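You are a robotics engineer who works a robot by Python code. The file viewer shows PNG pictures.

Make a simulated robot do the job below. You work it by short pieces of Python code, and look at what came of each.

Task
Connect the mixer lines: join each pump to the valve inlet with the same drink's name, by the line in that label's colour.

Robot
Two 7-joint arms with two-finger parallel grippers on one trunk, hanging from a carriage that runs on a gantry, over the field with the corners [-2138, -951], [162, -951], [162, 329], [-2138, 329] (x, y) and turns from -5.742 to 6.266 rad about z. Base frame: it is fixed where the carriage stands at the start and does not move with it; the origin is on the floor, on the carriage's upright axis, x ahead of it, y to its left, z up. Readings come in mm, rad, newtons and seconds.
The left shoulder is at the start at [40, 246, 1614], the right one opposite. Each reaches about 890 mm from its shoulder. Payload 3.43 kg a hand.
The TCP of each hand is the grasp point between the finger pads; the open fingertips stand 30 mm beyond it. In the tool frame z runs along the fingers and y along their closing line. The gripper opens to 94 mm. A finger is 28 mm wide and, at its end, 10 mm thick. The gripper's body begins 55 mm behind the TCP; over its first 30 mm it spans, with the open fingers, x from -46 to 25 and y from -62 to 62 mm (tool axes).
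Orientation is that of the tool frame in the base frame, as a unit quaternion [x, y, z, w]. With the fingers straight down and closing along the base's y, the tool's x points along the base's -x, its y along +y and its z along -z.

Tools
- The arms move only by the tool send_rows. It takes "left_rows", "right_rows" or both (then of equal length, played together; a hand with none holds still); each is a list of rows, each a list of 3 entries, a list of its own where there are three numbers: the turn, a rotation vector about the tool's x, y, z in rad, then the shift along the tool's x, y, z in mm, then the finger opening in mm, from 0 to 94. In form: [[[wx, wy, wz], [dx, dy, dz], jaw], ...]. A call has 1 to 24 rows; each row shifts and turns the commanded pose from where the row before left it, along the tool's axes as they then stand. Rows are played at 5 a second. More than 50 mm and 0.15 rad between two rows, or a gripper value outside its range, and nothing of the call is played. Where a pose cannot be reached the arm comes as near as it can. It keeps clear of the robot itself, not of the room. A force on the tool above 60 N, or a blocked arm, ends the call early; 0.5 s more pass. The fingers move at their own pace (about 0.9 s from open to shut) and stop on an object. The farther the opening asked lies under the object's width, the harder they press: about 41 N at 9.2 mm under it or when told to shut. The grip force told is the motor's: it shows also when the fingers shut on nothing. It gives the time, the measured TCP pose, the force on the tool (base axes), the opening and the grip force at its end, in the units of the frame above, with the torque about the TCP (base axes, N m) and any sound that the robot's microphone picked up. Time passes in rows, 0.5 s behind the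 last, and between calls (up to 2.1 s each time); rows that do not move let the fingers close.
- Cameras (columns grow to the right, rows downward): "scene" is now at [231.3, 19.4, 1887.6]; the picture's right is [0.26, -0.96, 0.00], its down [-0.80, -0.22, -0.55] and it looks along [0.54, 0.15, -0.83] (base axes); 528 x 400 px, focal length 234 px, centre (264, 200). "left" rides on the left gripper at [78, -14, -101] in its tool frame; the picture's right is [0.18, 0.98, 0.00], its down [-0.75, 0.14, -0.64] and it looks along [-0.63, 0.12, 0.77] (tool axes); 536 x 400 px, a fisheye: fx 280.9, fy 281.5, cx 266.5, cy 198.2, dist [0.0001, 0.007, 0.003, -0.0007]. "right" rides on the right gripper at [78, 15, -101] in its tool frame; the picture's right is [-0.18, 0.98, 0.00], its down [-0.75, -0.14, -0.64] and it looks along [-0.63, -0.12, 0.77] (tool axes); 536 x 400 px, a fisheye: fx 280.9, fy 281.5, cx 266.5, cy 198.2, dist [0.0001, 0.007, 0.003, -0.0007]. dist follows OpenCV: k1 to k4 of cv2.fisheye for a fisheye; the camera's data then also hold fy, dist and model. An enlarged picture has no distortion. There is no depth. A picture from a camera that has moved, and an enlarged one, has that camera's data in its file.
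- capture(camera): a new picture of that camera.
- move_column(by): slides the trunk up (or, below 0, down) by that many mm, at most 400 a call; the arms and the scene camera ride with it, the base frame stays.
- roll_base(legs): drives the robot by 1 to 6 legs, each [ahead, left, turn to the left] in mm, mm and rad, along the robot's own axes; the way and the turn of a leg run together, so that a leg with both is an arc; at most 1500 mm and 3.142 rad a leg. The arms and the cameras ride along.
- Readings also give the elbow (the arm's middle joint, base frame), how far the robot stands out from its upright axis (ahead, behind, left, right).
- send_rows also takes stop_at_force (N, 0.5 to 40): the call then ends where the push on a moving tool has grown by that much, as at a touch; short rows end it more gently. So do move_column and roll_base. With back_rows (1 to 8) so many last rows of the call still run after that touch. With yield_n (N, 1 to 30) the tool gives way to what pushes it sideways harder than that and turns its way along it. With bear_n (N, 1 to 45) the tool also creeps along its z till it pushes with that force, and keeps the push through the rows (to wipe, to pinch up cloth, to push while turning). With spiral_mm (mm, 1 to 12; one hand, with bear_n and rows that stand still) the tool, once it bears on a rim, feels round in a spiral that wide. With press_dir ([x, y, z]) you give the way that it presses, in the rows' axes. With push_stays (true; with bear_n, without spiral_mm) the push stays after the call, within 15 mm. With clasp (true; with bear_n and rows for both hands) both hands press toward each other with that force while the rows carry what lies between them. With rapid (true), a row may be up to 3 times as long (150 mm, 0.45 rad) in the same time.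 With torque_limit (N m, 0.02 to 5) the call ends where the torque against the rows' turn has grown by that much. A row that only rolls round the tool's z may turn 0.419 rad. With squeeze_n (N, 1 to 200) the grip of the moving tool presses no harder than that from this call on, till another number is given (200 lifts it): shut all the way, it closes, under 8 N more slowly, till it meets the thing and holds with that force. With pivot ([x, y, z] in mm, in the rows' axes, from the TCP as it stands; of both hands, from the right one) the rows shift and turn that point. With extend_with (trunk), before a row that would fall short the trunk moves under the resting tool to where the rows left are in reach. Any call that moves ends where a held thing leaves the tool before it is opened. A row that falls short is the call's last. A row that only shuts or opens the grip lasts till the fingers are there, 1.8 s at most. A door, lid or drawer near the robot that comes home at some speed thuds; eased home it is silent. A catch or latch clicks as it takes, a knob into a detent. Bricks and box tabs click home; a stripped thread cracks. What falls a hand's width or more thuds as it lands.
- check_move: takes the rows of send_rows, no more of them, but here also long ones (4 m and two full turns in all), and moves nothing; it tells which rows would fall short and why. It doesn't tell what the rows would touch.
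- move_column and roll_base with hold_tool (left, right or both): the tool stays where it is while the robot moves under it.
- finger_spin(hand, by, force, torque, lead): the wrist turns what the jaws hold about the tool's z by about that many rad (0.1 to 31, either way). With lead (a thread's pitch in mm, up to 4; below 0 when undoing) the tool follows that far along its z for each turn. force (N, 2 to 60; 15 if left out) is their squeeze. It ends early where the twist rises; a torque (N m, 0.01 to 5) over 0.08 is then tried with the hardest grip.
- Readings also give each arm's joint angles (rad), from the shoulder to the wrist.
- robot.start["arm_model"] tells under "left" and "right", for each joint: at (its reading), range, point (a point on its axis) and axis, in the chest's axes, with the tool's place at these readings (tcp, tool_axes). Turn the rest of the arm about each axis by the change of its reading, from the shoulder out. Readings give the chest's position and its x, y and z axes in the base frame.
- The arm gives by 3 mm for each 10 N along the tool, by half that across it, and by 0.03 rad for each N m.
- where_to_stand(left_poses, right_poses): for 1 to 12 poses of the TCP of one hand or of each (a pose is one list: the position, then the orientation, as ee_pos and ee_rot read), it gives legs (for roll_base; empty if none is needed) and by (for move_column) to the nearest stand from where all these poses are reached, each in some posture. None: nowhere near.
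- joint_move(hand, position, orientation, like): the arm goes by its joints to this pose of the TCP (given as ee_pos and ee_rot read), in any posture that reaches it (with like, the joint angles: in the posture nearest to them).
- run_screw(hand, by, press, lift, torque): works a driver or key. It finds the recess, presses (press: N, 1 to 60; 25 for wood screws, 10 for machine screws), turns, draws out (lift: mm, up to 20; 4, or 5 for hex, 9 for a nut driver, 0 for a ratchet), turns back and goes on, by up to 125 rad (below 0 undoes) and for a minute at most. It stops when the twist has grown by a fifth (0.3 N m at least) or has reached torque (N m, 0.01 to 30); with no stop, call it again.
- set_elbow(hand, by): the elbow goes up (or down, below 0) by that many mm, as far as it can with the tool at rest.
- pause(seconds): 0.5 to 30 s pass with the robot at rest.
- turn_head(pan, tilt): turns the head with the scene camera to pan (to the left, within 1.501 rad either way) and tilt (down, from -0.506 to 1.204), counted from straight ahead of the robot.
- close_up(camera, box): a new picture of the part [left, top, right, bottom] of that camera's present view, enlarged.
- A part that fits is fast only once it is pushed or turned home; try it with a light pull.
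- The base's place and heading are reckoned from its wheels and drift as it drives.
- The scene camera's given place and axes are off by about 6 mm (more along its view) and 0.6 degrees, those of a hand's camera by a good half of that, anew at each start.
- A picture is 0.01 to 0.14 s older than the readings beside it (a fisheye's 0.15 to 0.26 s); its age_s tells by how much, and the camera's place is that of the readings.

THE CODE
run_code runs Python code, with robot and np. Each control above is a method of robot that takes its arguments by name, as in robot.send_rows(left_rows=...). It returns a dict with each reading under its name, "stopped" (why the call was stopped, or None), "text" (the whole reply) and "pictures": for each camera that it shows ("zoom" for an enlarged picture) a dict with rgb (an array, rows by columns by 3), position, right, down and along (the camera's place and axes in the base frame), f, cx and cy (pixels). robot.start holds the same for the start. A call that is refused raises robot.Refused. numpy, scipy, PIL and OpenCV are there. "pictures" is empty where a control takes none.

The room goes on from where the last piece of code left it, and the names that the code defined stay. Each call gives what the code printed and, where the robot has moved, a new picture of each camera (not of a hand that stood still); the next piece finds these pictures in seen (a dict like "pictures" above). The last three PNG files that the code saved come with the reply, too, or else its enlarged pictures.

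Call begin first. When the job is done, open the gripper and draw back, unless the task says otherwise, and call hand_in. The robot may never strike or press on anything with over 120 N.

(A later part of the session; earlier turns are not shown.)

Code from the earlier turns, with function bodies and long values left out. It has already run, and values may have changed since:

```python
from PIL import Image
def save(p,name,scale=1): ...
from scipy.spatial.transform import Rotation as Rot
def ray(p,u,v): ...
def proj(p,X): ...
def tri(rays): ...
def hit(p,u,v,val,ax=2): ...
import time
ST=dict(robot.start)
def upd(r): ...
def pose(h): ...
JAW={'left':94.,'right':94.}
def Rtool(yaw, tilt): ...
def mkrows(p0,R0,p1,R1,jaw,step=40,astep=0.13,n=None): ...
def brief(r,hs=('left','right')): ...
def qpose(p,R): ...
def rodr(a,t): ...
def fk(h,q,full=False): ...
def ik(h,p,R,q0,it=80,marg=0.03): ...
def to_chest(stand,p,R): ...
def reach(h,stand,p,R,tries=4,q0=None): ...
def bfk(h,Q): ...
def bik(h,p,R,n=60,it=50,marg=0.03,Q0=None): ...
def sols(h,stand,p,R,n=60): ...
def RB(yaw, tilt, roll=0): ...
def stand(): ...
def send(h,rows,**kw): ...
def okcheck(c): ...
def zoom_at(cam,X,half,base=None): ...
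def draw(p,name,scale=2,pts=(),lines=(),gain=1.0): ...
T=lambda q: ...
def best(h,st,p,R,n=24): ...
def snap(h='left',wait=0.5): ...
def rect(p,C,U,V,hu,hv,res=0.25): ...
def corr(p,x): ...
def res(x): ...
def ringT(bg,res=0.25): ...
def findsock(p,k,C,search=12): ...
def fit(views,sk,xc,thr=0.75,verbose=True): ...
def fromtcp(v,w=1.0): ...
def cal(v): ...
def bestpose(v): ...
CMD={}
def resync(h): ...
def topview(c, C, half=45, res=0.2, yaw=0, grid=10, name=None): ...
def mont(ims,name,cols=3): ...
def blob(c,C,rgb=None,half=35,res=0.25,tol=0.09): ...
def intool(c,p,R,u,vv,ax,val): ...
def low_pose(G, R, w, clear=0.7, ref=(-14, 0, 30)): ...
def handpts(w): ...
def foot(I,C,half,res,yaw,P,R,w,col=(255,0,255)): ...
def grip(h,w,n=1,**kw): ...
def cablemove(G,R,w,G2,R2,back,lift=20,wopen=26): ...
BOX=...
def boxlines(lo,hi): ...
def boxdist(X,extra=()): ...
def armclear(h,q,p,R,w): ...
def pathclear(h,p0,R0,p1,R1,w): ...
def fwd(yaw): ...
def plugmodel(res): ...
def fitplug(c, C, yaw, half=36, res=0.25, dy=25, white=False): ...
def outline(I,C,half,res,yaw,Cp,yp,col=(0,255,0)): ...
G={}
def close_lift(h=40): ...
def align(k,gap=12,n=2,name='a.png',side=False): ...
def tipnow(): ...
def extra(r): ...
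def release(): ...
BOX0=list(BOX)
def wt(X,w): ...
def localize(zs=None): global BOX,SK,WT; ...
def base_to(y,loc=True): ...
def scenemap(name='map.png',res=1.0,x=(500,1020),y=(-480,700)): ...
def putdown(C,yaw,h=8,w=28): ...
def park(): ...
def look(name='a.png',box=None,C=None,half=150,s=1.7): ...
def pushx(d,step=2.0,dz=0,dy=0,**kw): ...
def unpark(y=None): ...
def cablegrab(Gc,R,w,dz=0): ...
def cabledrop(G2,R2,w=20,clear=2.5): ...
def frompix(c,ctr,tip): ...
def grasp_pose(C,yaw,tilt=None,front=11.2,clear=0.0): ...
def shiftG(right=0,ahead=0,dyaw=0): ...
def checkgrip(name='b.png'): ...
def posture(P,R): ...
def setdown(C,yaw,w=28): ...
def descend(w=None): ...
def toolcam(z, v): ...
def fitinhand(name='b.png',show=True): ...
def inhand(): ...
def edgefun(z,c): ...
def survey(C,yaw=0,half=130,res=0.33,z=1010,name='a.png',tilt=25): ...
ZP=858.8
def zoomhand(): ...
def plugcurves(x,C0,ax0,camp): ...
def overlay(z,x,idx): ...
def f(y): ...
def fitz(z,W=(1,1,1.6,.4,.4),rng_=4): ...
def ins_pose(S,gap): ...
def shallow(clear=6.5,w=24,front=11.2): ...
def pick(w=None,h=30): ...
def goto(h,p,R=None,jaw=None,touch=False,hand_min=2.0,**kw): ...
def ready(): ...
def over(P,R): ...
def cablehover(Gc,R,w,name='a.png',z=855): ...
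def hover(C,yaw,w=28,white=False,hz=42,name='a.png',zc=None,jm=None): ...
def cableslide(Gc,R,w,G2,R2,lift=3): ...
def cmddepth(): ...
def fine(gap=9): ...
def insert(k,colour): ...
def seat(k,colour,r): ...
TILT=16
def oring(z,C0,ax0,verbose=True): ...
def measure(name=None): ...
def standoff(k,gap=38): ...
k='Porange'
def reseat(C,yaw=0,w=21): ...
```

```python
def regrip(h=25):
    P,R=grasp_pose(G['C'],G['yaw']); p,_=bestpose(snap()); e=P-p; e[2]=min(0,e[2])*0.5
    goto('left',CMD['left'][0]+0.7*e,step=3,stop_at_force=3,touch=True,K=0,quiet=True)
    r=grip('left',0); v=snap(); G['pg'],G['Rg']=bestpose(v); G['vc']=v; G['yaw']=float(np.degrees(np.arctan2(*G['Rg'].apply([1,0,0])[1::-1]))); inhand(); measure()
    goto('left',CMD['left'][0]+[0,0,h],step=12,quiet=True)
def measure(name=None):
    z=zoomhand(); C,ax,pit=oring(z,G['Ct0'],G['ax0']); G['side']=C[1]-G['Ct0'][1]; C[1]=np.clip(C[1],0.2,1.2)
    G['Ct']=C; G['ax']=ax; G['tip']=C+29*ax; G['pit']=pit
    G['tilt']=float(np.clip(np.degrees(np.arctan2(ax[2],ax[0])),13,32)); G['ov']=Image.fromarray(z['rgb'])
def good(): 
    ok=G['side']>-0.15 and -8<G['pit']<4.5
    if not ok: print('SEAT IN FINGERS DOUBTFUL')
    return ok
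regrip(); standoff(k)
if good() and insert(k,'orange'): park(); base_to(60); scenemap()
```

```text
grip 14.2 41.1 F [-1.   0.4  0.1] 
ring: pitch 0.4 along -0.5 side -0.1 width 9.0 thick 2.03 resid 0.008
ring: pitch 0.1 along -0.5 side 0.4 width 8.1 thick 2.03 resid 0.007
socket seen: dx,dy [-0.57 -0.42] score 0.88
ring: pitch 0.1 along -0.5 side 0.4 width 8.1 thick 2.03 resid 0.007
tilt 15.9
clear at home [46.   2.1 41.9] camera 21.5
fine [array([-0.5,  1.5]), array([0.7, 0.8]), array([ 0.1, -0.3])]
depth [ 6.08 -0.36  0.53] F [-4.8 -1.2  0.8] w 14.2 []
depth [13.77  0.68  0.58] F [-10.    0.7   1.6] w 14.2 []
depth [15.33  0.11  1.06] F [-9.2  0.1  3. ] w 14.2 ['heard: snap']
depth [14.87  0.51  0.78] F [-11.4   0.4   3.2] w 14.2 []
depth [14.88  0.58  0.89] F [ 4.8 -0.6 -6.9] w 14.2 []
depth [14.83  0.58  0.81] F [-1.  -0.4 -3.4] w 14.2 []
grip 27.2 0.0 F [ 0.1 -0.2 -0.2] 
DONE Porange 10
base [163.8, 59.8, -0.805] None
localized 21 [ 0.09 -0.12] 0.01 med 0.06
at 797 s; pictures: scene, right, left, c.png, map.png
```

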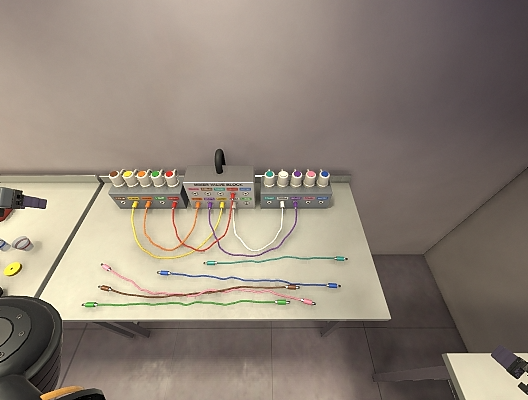

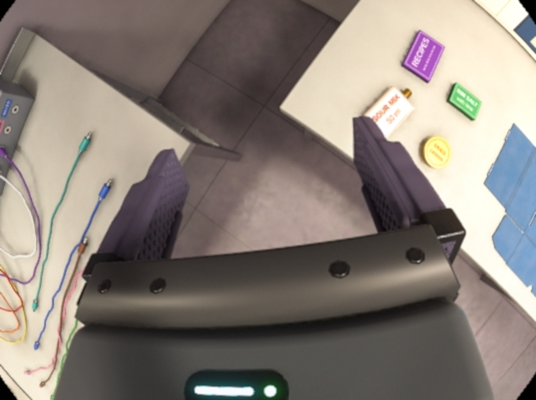

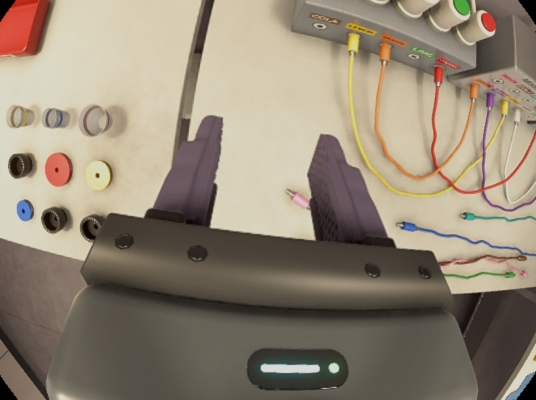

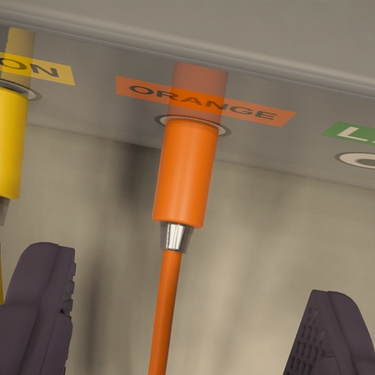

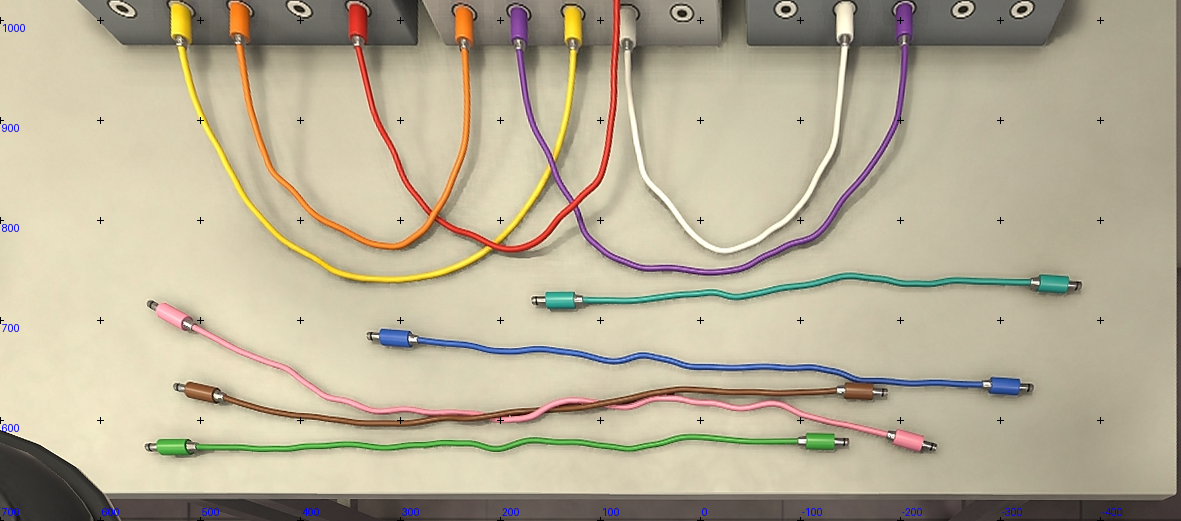

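```python
hover([719,140],90,w=28)
pick(28,h=20); measure(); k='Vtonic'
if good():
    goto('left',[760,135,960],RB(75,TILT),step=20,quiet=True)
    goto('left',[830,125,1000],RB(35,TILT),step=20,quiet=True)
    goto('left',[880,119,990],RB(5,TILT),step=20,quiet=True)
    standoff(k); look('b.png',C=[830,0,900],s=1.3,half=130); print(ST['left_joint angles'])
```

```text
posture [1.339, 1.253, -1.536, 1.785, -1.332, -0.38, -0.265]
plug [720.28 139.12 858.8 ] 90.2 score 5.07 [1.248, 1.059, -1.93, 1.641, -1.222, -0.246, 1.412]
grip 28.2 0.0 F [ 0.5  0.9 -0.4] 
at grasp: err [-0.22  0.7   0.29] F [0.4 0.4 0.5]
grip 14.7 41.0 F [-0.4  0.1 -1.3] 
ring: pitch 0.4 along 0.1 side 0.0 width 7.8 thick 2.01 resid 0.008
STOPPED stopped in row 2 (left hand): the held thing left the tool; the commanded pose is now the measured one
Traceback (most recent call last):
  File "code116", line 6, in <module>
    goto('left',[830,125,1000],RB(35,TILT),step=20,quiet=True)
    ~~~~^^^^^^^^^^^^^^^^^^^^^^^^^^^^^^^^^^^^^^^^^^^^^^^^^^^^^^
  File "code88", line 7, in goto
    if not touch and (r.get('stopped') or F>6): raise RuntimeError('unexpected contact %.1f %s'%(F,r.get('stopped')))
                                                ^^^^^^^^^^^^^^^^^^^^^^^^^^^^^^^^^^^^^^^^^^^^^^^^^^^^^^^^^^^^^^^^^^^^^
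RuntimeError: unexpected contact 0.8 stopped in row 2 (left hand): the held thing left the tool; the commanded pose is now the measured one
at 814 s; pictures: scene, left, a.png
```

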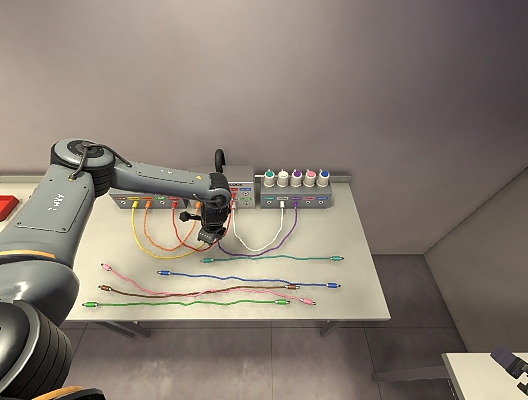

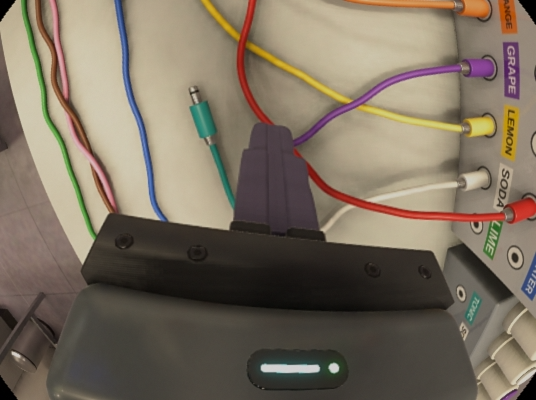

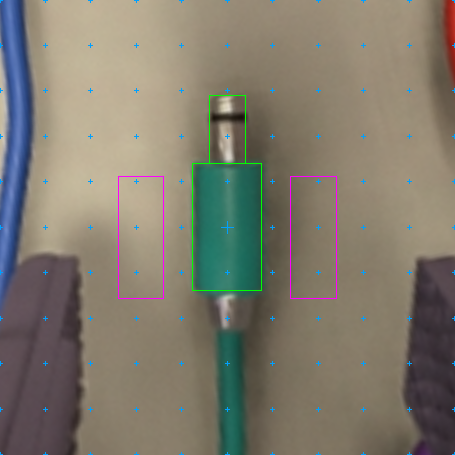

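```python
grip('left',56,squeeze_n=200)
C,yaw=frompix(cal(snap()),(203,120),(194,88)); print(C,yaw)
def descend(w=None,quiet=False):
    w=w or G['w']; P,R=grasp_pose(G['C'],G['yaw'])
    send('left',[[[0,0,0],[0,0,0],float(w)]],squeeze_n=200); JAW['left']=w
    goto('left',P+[0,0,22],R,quiet=True)
    goto('left',P+[0,0,7],R,step=6,stop_at_force=4,quiet=True)
    v=snap(); p,Rr=bestpose(v); e=P+[0,0,7]-p
    Rc=CMD['left'][1]; dR=(Rr.inv()*R).as_rotvec()
    r=goto('left',CMD['left'][0]+0.7*e+[0,0,-7],Rc*Rot.from_rotvec(0.7*dR),step=3,stop_at_force=3,touch=True,K=0,quiet=True)
    v=snap(); p,Rr=bestpose(v); e=p-P
    if e[2]>0.7 and not r['stopped'] and ST['left_contact_force'][2]<1.8:
        goto('left',CMD['left'][0]-[0,0,e[2]],step=3,stop_at_force=3,touch=True,K=0,quiet=True); v=snap(); p,Rr=bestpose(v); e=p-P
    print('at grasp: err',e,'F',np.array(ST['left_contact_force'])); G['vg']=v
    if e[2]>2: raise RuntimeError('finger rests on something')
def state(tag):
    z=zoomhand(); C,ax,pit=oring(z,G['Ct0'],G['ax0'],verbose=False); print('   %s w %.1f g %.0f pitch %.1f along %.1f side %.2f'%(tag,ST['left_gripper_width'],ST['left_grasp_force'],pit,(C-G['Ct0'])@G['ax0'],(C-G['Ct0'])[1])); return pit,(C-G['Ct0'])[1]
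def trial(F,C,yaw):
    hover(C,yaw,w=28); descend(28)
    r=send('left',[[[0,0,0],[0,0,0],0.]],squeeze_n=F); JAW['left']=0; v=snap(); G['pg'],G['Rg']=bestpose(v); inhand(); state('shut')
    p0,R0=CMD['left']; ok=True
    try:
        goto('left',p0+[0,0,18],step=12,quiet=True); state('up')
        for dp,dy in(([12,0,22],-20),([0,0,18],5),([15,-5,22],-30),([0,0,18],0)):
            goto('left',p0+dp,RB(G['yaw']+dy,TILT),step=20,quiet=True); pit,sd=state('move')
            if sd<-0.4 or pit>5: break
    except RuntimeError as e: print('   LOST',e); ok=False
    goto('left',p0+[0,0,1],R0,step=4,stop_at_force=3,touch=True,quiet=True) if ok else None
    send('left',[[[0,0,0],[0,0,0],28.]]*2,squeeze_n=200); JAW['left']=28; goto('left',p0+[0,0,42],R0,quiet=True)
t=time.time()
for F in (200,200,200): print('F',F); trial(F,C,yaw); C,yaw=G['C'][:2],G['yaw']
print(time.time()-t)
```

```text
grip 55.5 0.0 F [-0.7 -0.2 -0.2] 
[722.51 151.87] 94.58915102175949
F 200
plug [729.14 153.28 858.8 ] 94.4 score 5.26 [1.206, 1.087, -1.88, 1.621, -1.23, -0.239, 1.447]
at grasp: err [-1.13  1.87  0.12] F [-0.1 -0.1  0.9]
   shut w 14.2 g 41 pitch 0.1 along 1.5 side 0.17
   up w 14.2 g 41 pitch 0.1 along 1.5 side 0.17
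   move w 14.2 g 40 pitch 0.2 along 1.5 side 0.17
   move w 14.2 g 41 pitch 0.2 along 1.5 side 0.19
   move w 14.2 g 41 pitch 0.2 along 1.4 side 0.13
   move w 14.2 g 41 pitch 0.0 along 1.4 side 0.25
F 200
plug [727.92 152.47 858.8 ] 93.1 score 5.34 [1.225, 1.098, -1.904, 1.611, -1.21, -0.23, 1.422]
at grasp: err [-0.18  0.21 -0.25] F [0.4 0.1 1.6]
   shut w 14.5 g 40 pitch 0.3 along 1.1 side 0.28
   up w 14.5 g 42 pitch 0.2 along 1.1 side 0.28
   move w 14.5 g 41 pitch 0.3 along 1.1 side 0.23
   move w 14.5 g 41 pitch 0.3 along 1.1 side 0.28
   move w 14.5 g 40 pitch 0.3 along 1.1 side 0.20
   move w 14.5 g 41 pitch 0.3 along 1.1 side 0.31
F 200
plug [726.58 153.52 858.8 ] 91.7 score 5.05 [1.213, 1.091, -1.888, 1.613, -1.216, -0.243, 1.407]
at grasp: err [ 0.35  0.21 -0.13] F [-0.6 -0.4 -0.2]
   shut w 14.2 g 41 pitch 0.0 along 0.1 side 0.32
   up w 14.2 g 41 pitch 0.1 along 0.1 side 0.32
   move w 14.2 g 41 pitch 0.1 along 0.1 side 0.29
   move w 14.2 g 41 pitch 0.1 along 0.1 side 0.35
   move w 14.2 g 41 pitch 0.2 along 0.1 side 0.26
   move w 14.2 g 41 pitch 0.2 along 0.1 side 0.34
160.18526983261108
at 867 s; pictures: scene, left, a.png
```

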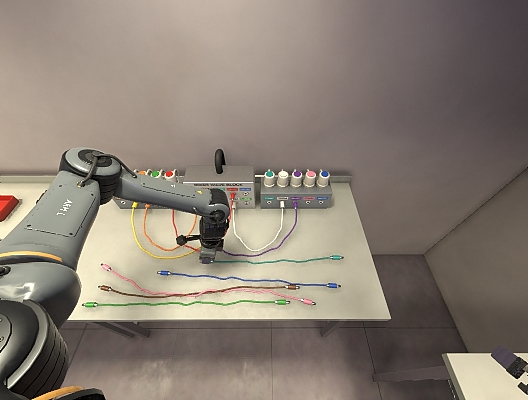

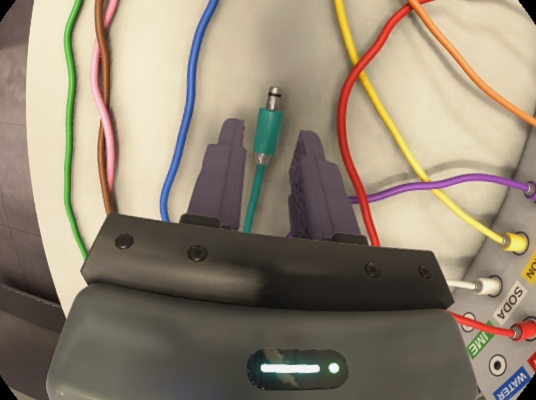

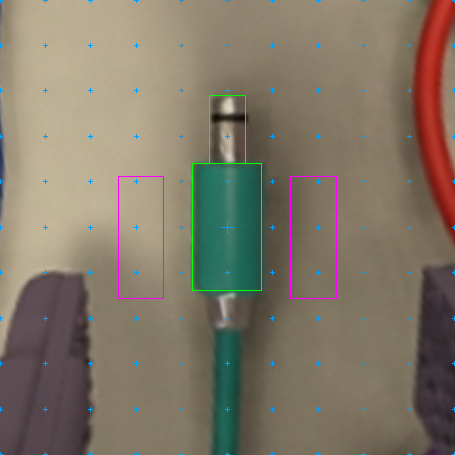

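```python
def pick(w=None,h=20,test=True):
    descend(w)
    for att in range(3):
        r=grip('left',0); v=snap(); G['pg'],G['Rg']=bestpose(v); G['vc']=v; inhand()
        if r['left_gripper_width']<12 or r['left_gripper_width']>16.5: raise RuntimeError('odd grip')
        p0,R0=CMD['left']
        if not test: goto('left',p0+[0,0,h],step=10,quiet=True); return
        pit0,sd0=state('shut')
        goto('left',p0+[0,0,14],step=10,quiet=True)
        goto('left',p0+[0,0,20],RB(G['yaw']+10,TILT),step=20,quiet=True); goto('left',p0+[0,0,14],RB(G['yaw']-10,TILT),step=20,quiet=True); goto('left',p0+[0,0,h],R0,step=10,quiet=True)
        pit,sd=state('tested')
        if abs(pit-pit0)<1.2 and sd>min(sd0,0.3)-0.25: return
        print('shifted in the fingers: reseating')
        goto('left',p0+[0,0,1],R0,step=3,stop_at_force=3,touch=True,quiet=True); grip('left',21,n=3,squeeze_n=200); goto('left',p0,R0,step=3,stop_at_force=3,touch=True,quiet=True)
    raise RuntimeError('no firm grip')
def carry(pts,step=14):
    for P,yaw in pts:
        goto('left',P,RB(yaw,TILT),step=step,astep=0.08,quiet=True)
        pit,sd=state('carry')
        if sd<-0.3 or pit>5: raise RuntimeError('sinking in the fingers')
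hover(G['C'][:2],G['yaw'],w=28)
pick(28); k='Vtonic'
carry([([760,140,920],75),([830,125,975],40),([880,119,990],5)])
standoff(k); look('b.png',C=[830,0,900],s=1.3,half=130); print(ST['left_joint angles'])
```

```text
plug [724.97 153.99 858.8 ] 90.7 score 5.05 [1.222, 1.091, -1.897, 1.627, -1.229, -0.246, 1.395]
at grasp: err [ 1.01  0.98 -0.04] F [0.1 0.6 0.8]
grip 14.3 40.6 F [ 0.3  1.1 -0.1] 
   shut w 14.3 g 41 pitch 0.3 along 0.4 side 0.18
   tested w 14.2 g 41 pitch 0.3 along 0.4 side 0.26
   carry w 14.3 g 41 pitch 0.2 along 0.4 side 0.23
   carry w 14.3 g 41 pitch 0.3 along 0.4 side 0.16
   carry w 14.3 g 41 pitch 0.2 along 0.4 side 0.16
ring: pitch 0.1 along 0.4 side 0.2 width 8.0 thick 2.02 resid 0.007
socket seen: dx,dy [ 0.7 -0.1] score 0.84
ring: pitch 0.1 along 0.3 side 0.2 width 8.0 thick 2.02 resid 0.007
tilt 16.1
[1.457, 1.215, -2.028, 1.424, -0.864, -0.204, -0.548]
at 885 s; pictures: scene, left, a.png, c.png, b.png
```

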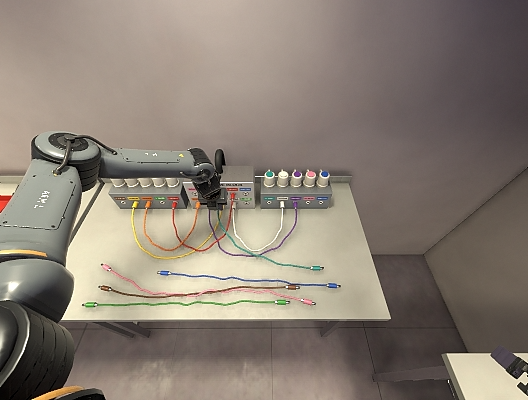

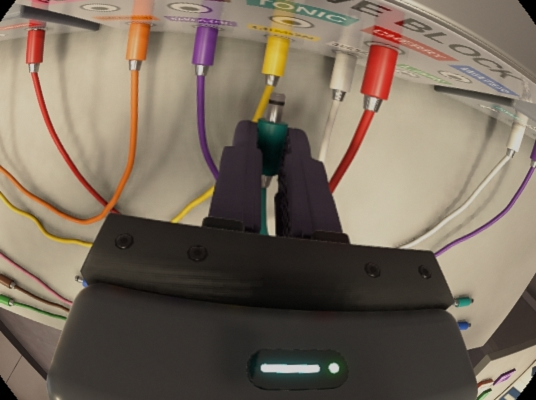

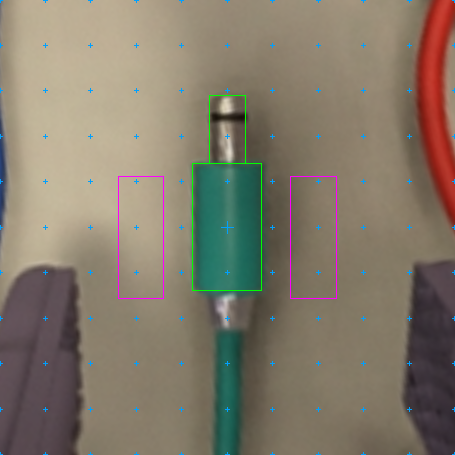

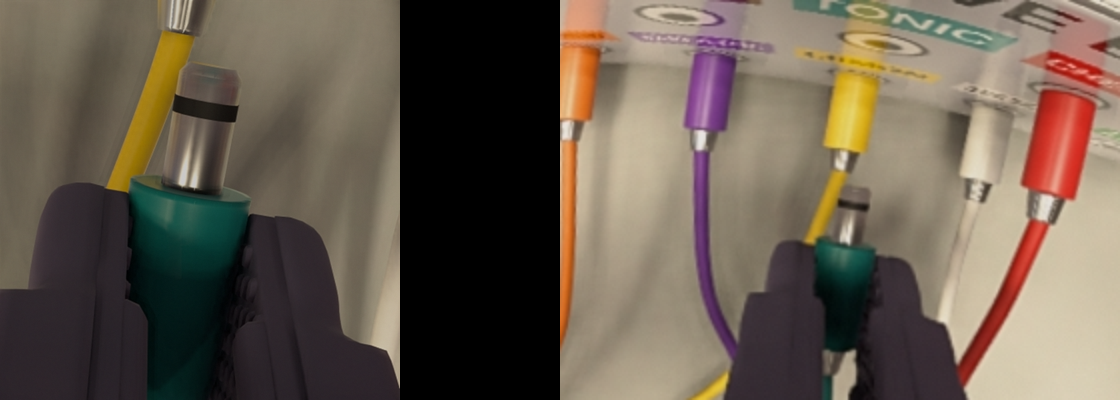

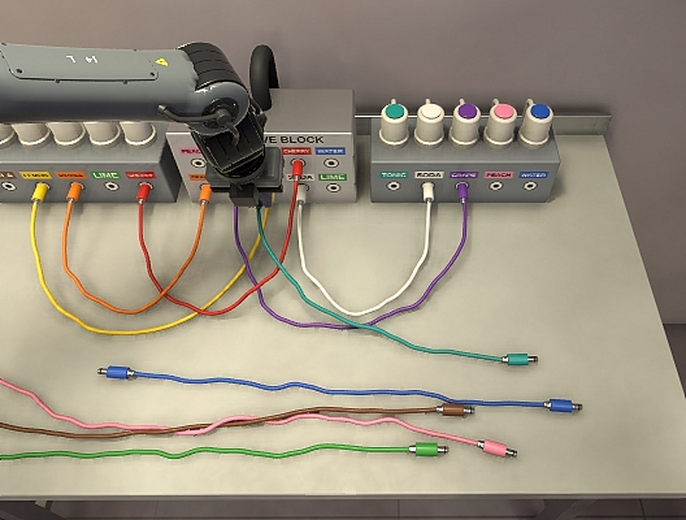

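```python
BOX0[1]=((1018,100,1028),(1130,140,1110)); lo,hi=BOX[1]; BOX[1]=(np.array([1018,lo[1],lo[2]]),np.array([hi[0],hi[1],1110]))
if good() and insert(k,'teal'): park(); base_to(-220); scenemap()
```

```text
clear at home [56.5  1.5 99. ] camera 5.0
fine [array([-1.1, -0.1]), array([-0.3,  0.3])]
depth [ 7.94 -0.11  0.35] F [-3.5  2.2  2.7] w 14.3 []
depth [14.04 -1.03 -0.17] F [-9.4  0.5  3.8] w 14.2 ['heard: snap']
depth [15.24 -0.23 -0.27] F [-9.7  0.4  4.6] w 14.2 []
depth [15.19 -0.01 -0.18] F [ 2.4  1.9 -1.6] w 14.2 []
depth [15.19 -0.07 -0.18] F [-0.9  1.4  1.4] w 14.2 []
grip 27.3 0.0 F [ 0.4 -0.5 -0.3] 
DONE Vtonic 11
base [163.6, -220.2, -0.807] None
localized 20 [ 0.36 -0.46] -0.01 med 0.12
at 904 s; pictures: scene, right, left, c.png, map.png
```

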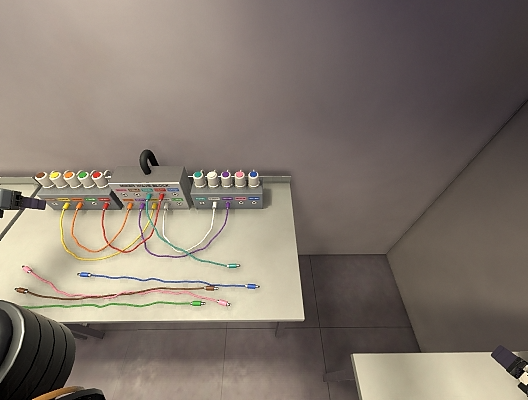

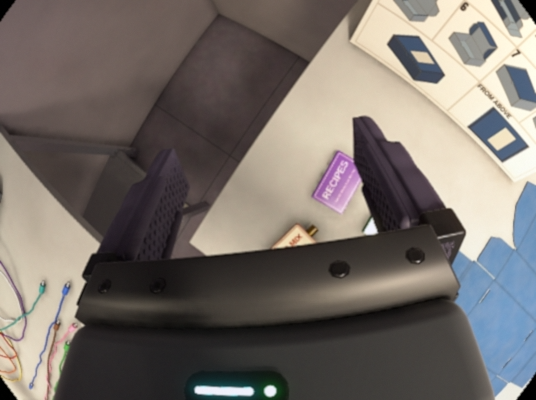

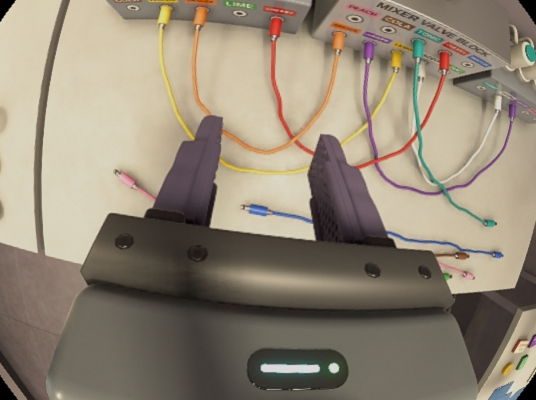

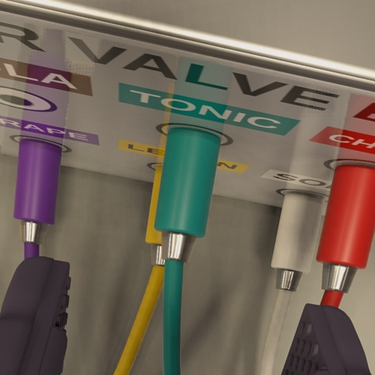

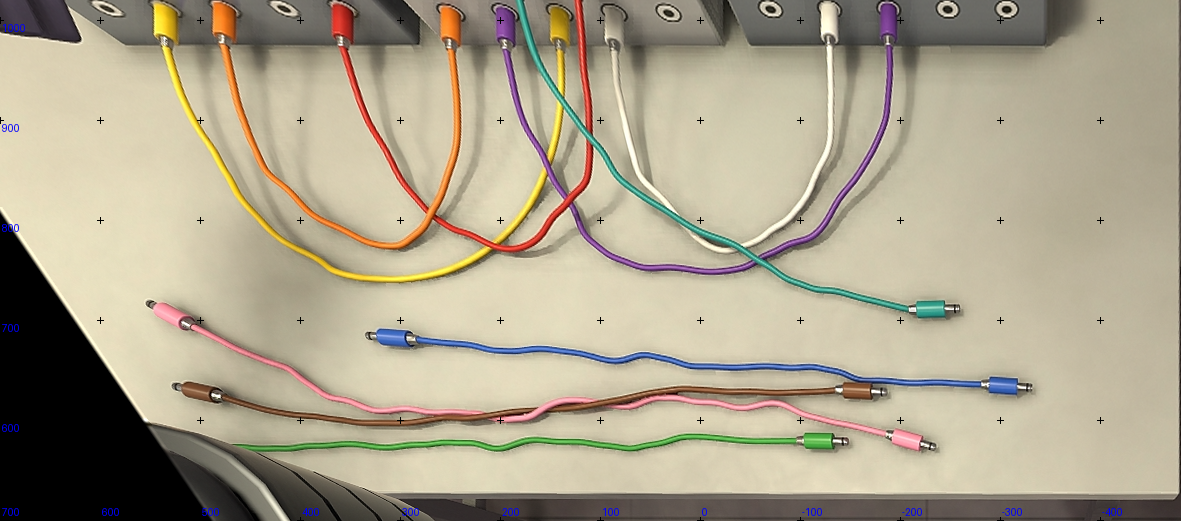

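```python
TILT=12; TMIN=9
def measure(name=None):
    z=zoomhand(); C,ax,pit=oring(z,G['Ct0'],G['ax0']); G['side']=C[1]-G['Ct0'][1]; C[1]=np.clip(C[1],0.2,1.2)
    G['Ct']=C; G['ax']=ax; G['tip']=C+29*ax; G['pit']=pit
    G['tilt']=float(np.clip(np.degrees(np.arctan2(ax[2],ax[0])),TMIN,32)); G['ov']=Image.fromarray(z['rgb'])
hover([710,-230],-90,w=28)
pick(28); k='Ptonic'
carry([([770,-190,925],-65),([840,-120,950],-30),([880,-86,945],-5)])
standoff(k,gap=44); look('b.png',C=[830,-50,900],s=1.3,half=130); print(ST['left_joint angles'])
```

```text
posture [1.386, 1.246, -1.593, 1.745, -1.328, -0.291, -0.283]
plug [ 710.  -231.   858.8] -88.6 score 3.89 [1.094, 1.311, -1.824, 1.812, -0.689, -0.201, -1.953]
at grasp: err [-1.19  0.23 -0.41] F [-0.1  1.1  0.3]
grip 14.7 40.7 F [ 0.  -0.3 -0.1] 
   shut w 14.7 g 41 pitch 0.4 along 0.1 side 0.27
   tested w 14.7 g 41 pitch 0.5 along 0.1 side 0.27
   carry w 14.7 g 41 pitch 0.2 along 0.1 side 0.29
   carry w 14.7 g 41 pitch 0.2 along 0.1 side 0.24
   carry w 14.7 g 41 pitch 0.1 along 0.1 side 0.27
ring: pitch 0.2 along 0.1 side 0.3 width 7.9 thick 1.98 resid 0.007
socket not seen (array([292.89,   6.75]), 0.5516361594200134, array([977.52, -85.11, 901.73]))
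ring: pitch 0.2 along 0.1 side 0.3 width 7.9 thick 1.98 resid 0.008
tilt 11.8
[1.045, 1.295, -1.709, 1.29, -0.773, -0.117, -0.757]
at 928 s; pictures: scene, left, a.png, c.png, b.png
```

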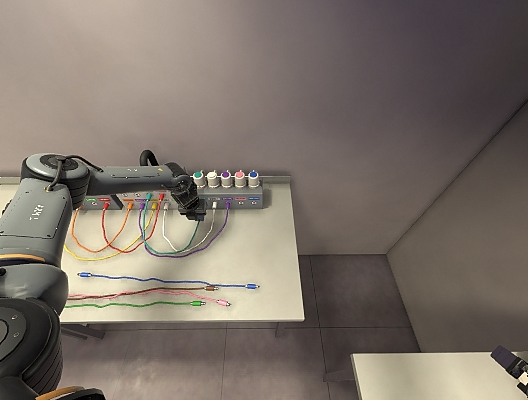

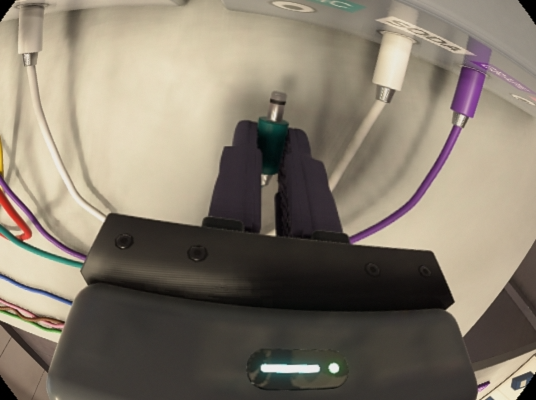

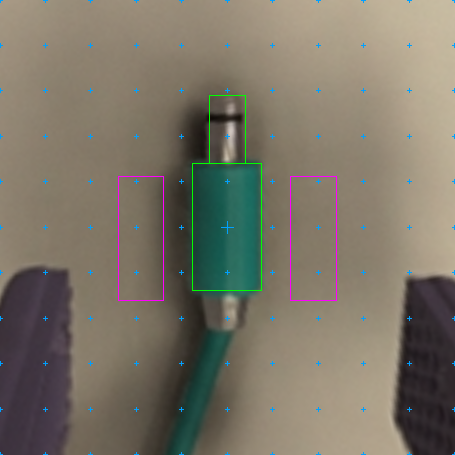

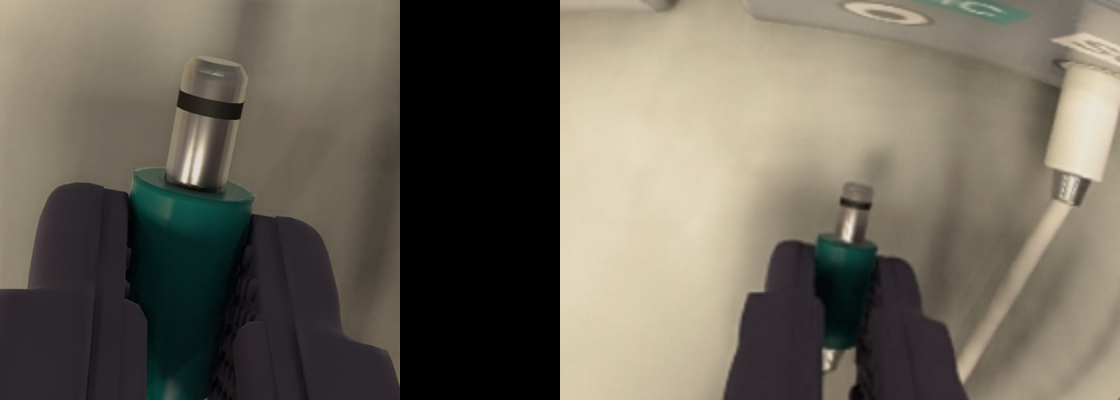

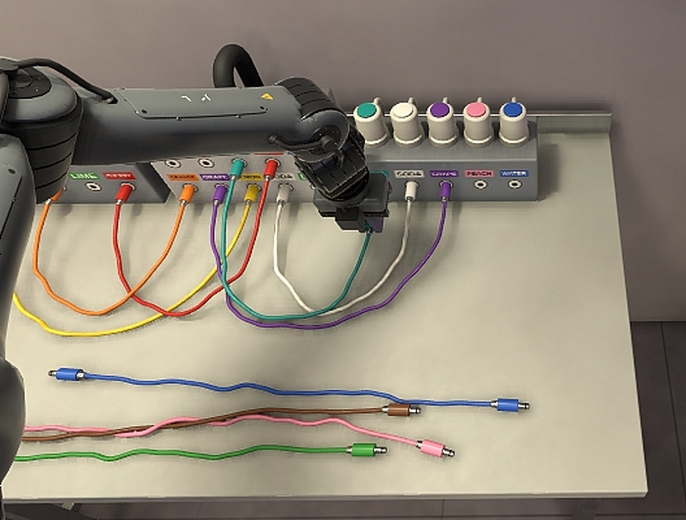

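```python
standoff(k,gap=37)
if good() and insert(k,'teal'): park(); base_to(-100); scenemap()
```

```text
ring: pitch 0.2 along 0.1 side 0.3 width 7.9 thick 1.98 resid 0.008
socket not seen (array([290.84,  18.38]), 0.7394109964370728, array([977.52, -84.67, 900.92]))
ring: pitch 0.2 along 0.1 side 0.3 width 7.9 thick 1.99 resid 0.008
tilt 11.8
clear at home [36.7  2.9 40.4] camera 14.9
fine [array([-1.3,  0.1]), array([-0.7,  0. ]), array([-0.7,  0. ])]
depth [3.53 0.19 1.54] F [ 0.9 -0.7  0.5] w 14.7 ['stopped in row 8 (left hand): the force on the tool changed ']
depth [ 7.33 -1.72  1.84] F [-1.9  0.7  1.2] w 14.7 []
depth [14.38 -0.3   1.66] F [-9.6 -1.3  6.2] w 14.7 ['heard: snap']
depth [15.78 -0.27  1.96] F [-10.3   0.3   6.5] w 14.7 []
depth [15.67 -0.17  2.01] F [ 5.2 -2.5 -3.6] w 14.7 []
depth [15.67 -0.17  2.01] F [ 2.8 -1.9 -2.3] w 14.7 []
grip 26.5 0.1 F [ 1.   0.  -0.5] 
DONE Ptonic 12
base [158.0, -99.4, -0.817] None
localized 20 [ 0.21 -0.3 ] -0.01 med 0.09
at 951 s; pictures: scene, right, left, c.png, map.png
```

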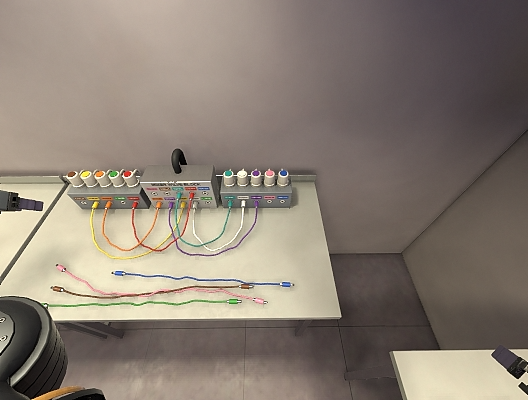

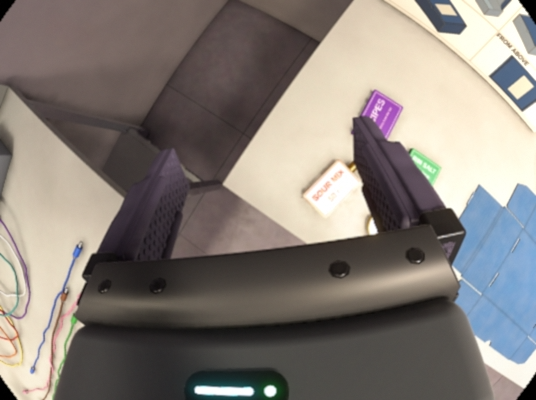

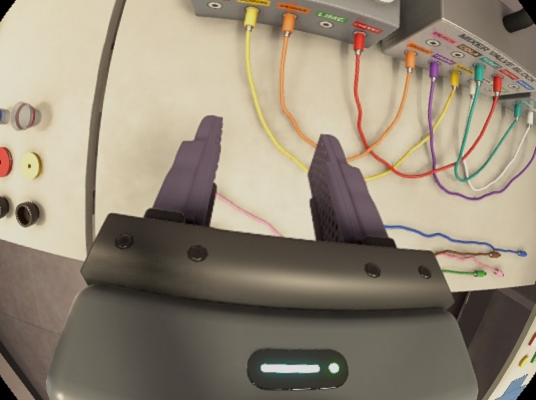

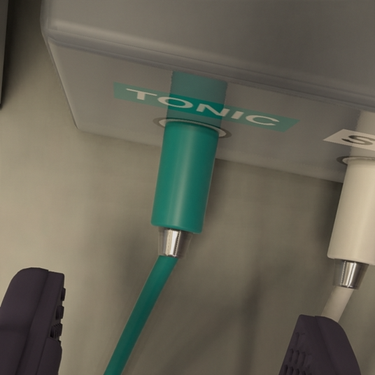

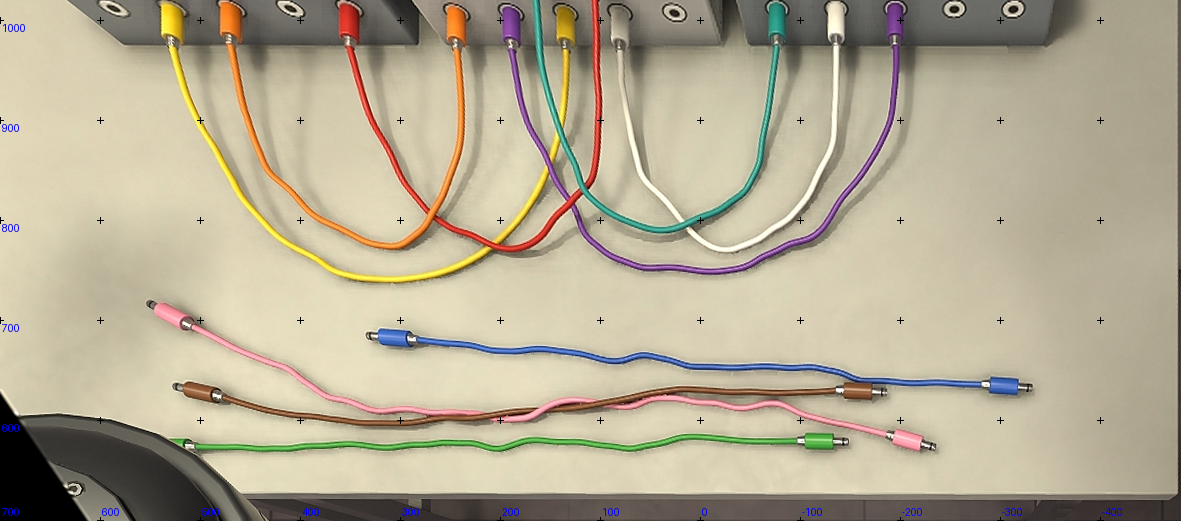

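```python
TILT=14; TMIN=12
hover([578,-118],-90,w=24)
```

```text
posture [1.295, 1.255, -1.485, 1.751, -1.339, -0.346, -0.293]
plug [ 577.88 -119.6   858.8 ] -90.6 score 5.56 [0.939, 1.316, -1.824, 2.126, -0.574, -0.508, -1.848]
at 959 s; pictures: scene, left, a.png
```

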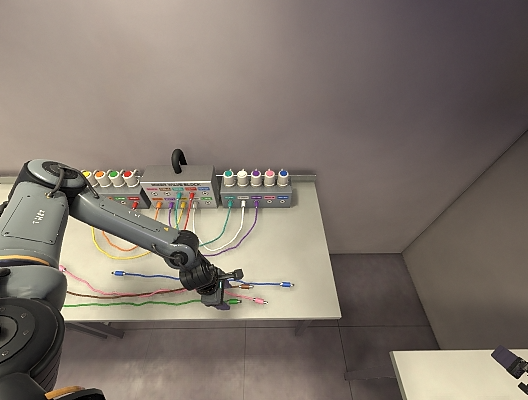

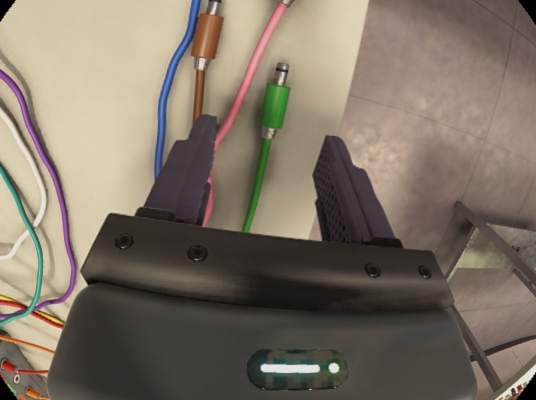

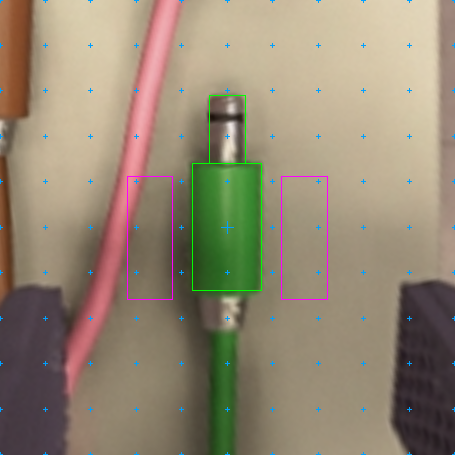

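```python
pick(22); k='Vlime'
carry([([600,-70,975],-80),([700,-10,1020],-55)])
look('b.png',C=[720,150,900],s=1.3,half=160)
```

```text
STOPPED stopped in row 3 (left hand): the force on the tool changed by as much as was asked; the commanded pose now lies on the row's line, as far along as the tool got
at grasp: err [ 0.85 -2.16  2.53] F [0.7 1.1 0.9]
Traceback (most recent call last):
  File "code123", line 2, in <module>
    pick(22); k='Vlime'
    ~~~~^^^^
  File "code118", line 3, in pick
    descend(w)
    ~~~~~~~^^^
  File "code117", line 16, in descend
    if e[2]>2: raise RuntimeError('finger rests on something')
               ^^^^^^^^^^^^^^^^^^^^^^^^^^^^^^^^^^^^^^^^^^^^^^^
RuntimeError: finger rests on something
at 964 s; pictures: scene, left
```

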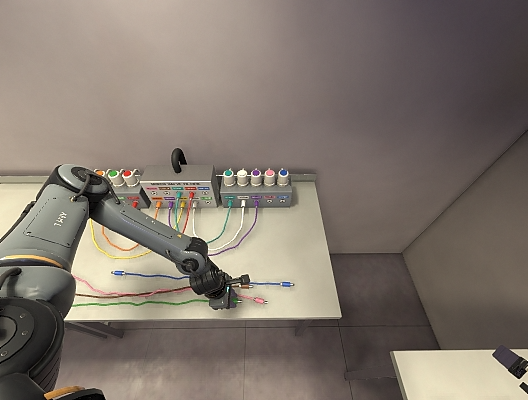

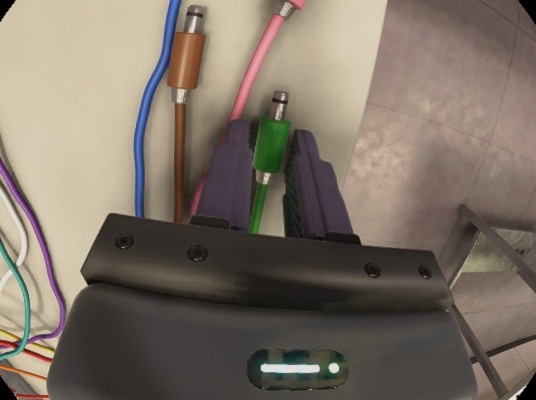

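```python
goto('left',CMD['left'][0]+[0,0,1.5],quiet=True,K=0); grip('left',0,squeeze_n=15)
goto('left',CMD['left'][0]+[-13,0,0.5],step=5,quiet=True); grip('left',26,n=3,squeeze_n=200); goto('left',CMD['left'][0]+[0,0,35],quiet=True)
hover([566,-119],-90,w=24)
pick(24); k='Vlime'
carry([([600,-70,975],-80),([700,-10,1020],-55)])
look('b.png',C=[720,150,900],s=1.3,half=160)
```

```text
grip 15.0 12.4 F [ 0.3 -0.3  1. ] 
grip 25.8 0.0 F [-0.5 -0.2  0. ] 
plug [ 565.28 -120.6   858.8 ] -92.6 score 5.93 [0.977, 1.304, -1.874, 2.159, -0.571, -0.532, -1.822]
at grasp: err [-0.61  0.35  0.44] F [-0.6 -0.3  0. ]
grip 14.3 40.9 F [-0.2  0.6  0.5] 
   shut w 14.3 g 41 pitch 0.1 along -0.4 side 0.40
   tested w 14.2 g 41 pitch 0.2 along -0.4 side 0.39
   carry w 14.2 g 41 pitch 0.2 along -0.4 side 0.39
   carry w 14.3 g 41 pitch 0.2 along -0.4 side 0.44
at 985 s; pictures: scene, left, a.png, b.png
```

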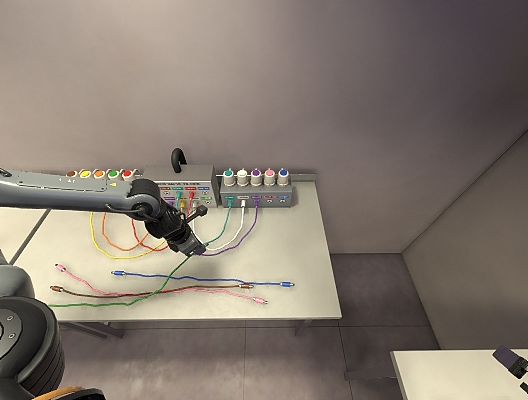

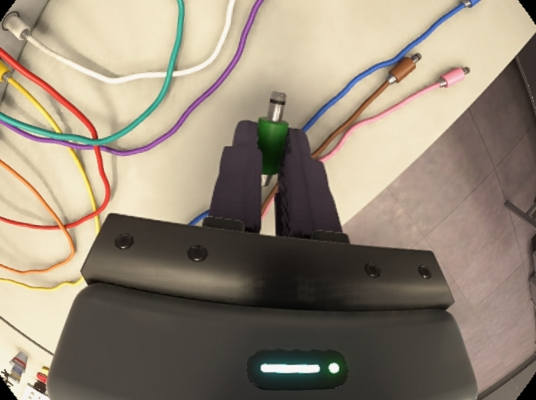

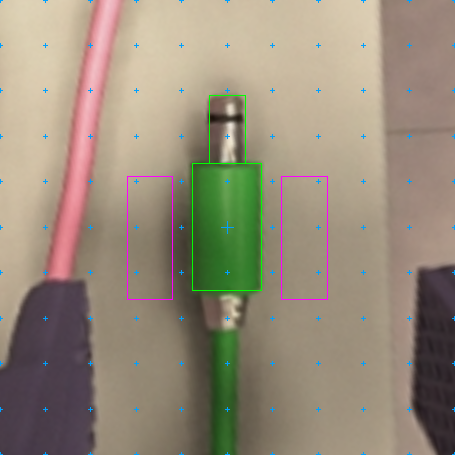

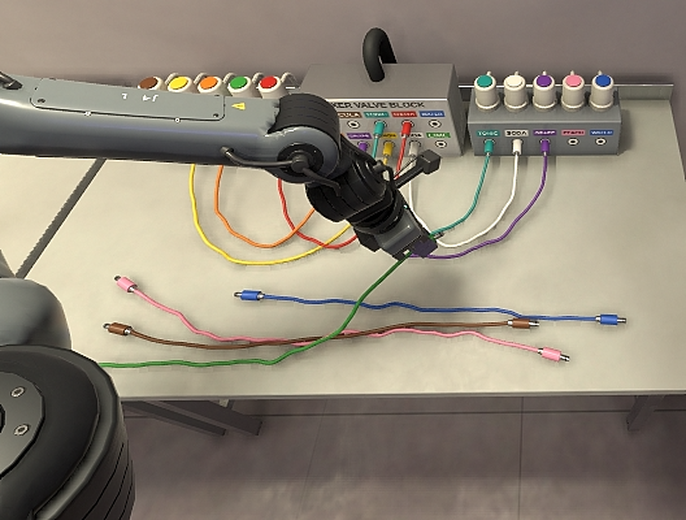

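```python
carry([([810,0,1010],-25),([880,5,965],-5)])
standoff(k,gap=36); look('b.png',C=[740,150,900],s=1.3,half=160); print(ST['left_joint angles'])
```

```text
carry w 14.3 g 41 pitch 0.0 along -0.4 side 0.50
   carry w 14.3 g 41 pitch 0.0 along -0.4 side 0.50
ring: pitch -0.0 along -0.4 side 0.5 width 7.9 thick 2.01 resid 0.007
socket seen: dx,dy [0.1  0.41] score 0.79
ring: pitch 0.0 along -0.4 side 0.5 width 8.0 thick 2.01 resid 0.007
tilt 13.7
[1.049, 1.251, -1.698, 1.262, -0.766, -0.15, -0.738]
at 990 s; pictures: scene, left, c.png, b.png
```

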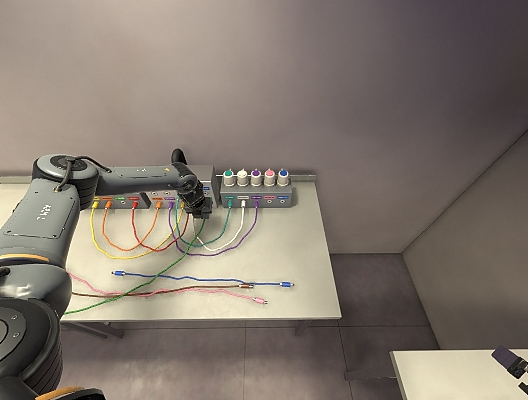

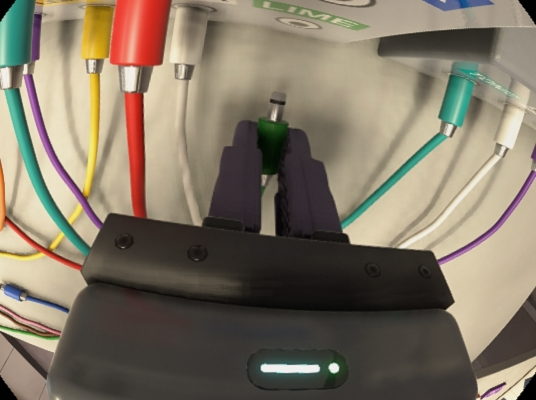

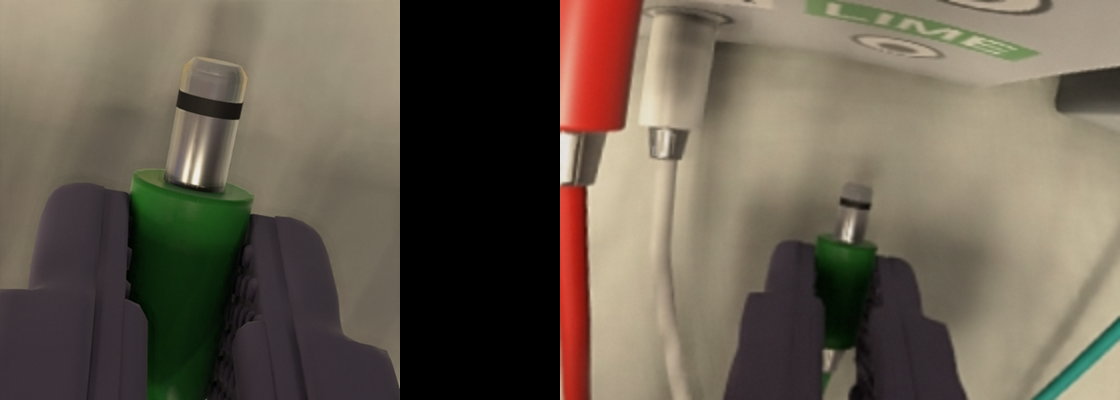

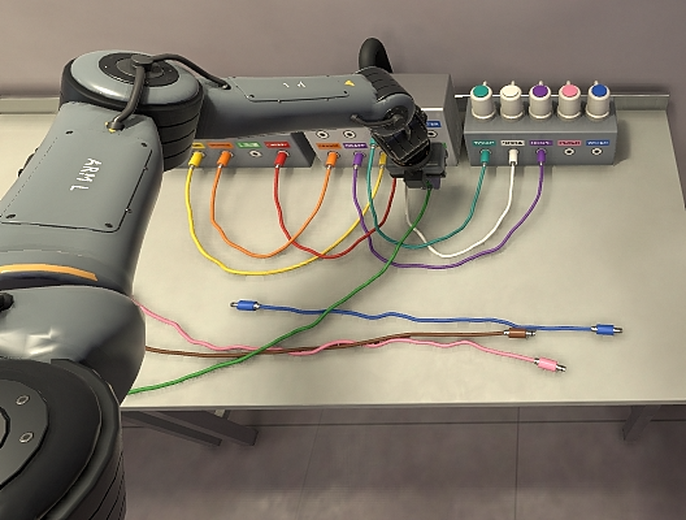

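```python
if good() and insert(k,'green'): park(); base_to(325); scenemap(x=(470,1020))
```

```text
clear at home [16.5  2.4 36.9] camera 9.8
fine [array([ 0.5, -1.1]), array([-0.2,  1.5]), array([-0.3, -0.3])]
depth [ 8.48 -1.93 -0.71] F [-2.9 -0.9 -0.1] w 14.2 []
depth [15.88 -1.24  0.63] F [-8.8 -0.7  3.6] w 14.2 ['heard: snap']
depth [16.08 -1.31  0.63] F [-10.7  -0.5   4.9] w 14.2 []
depth [16.08 -1.27  0.74] F [ 2.8 -0.6 -1.7] w 14.2 []
depth [16.08 -1.27  0.74] F [ 3.8 -0.3 -1.4] w 14.2 []
grip 27.5 0.1 F [-0.6 -0.2  0.1] 
DONE Vlime 13
base [152.6, 323.8, -0.815] None
localized 20 [-0.3   0.12] -0.01 med 0.07
at 1012 s; pictures: scene, right, left, c.png, map.png
```

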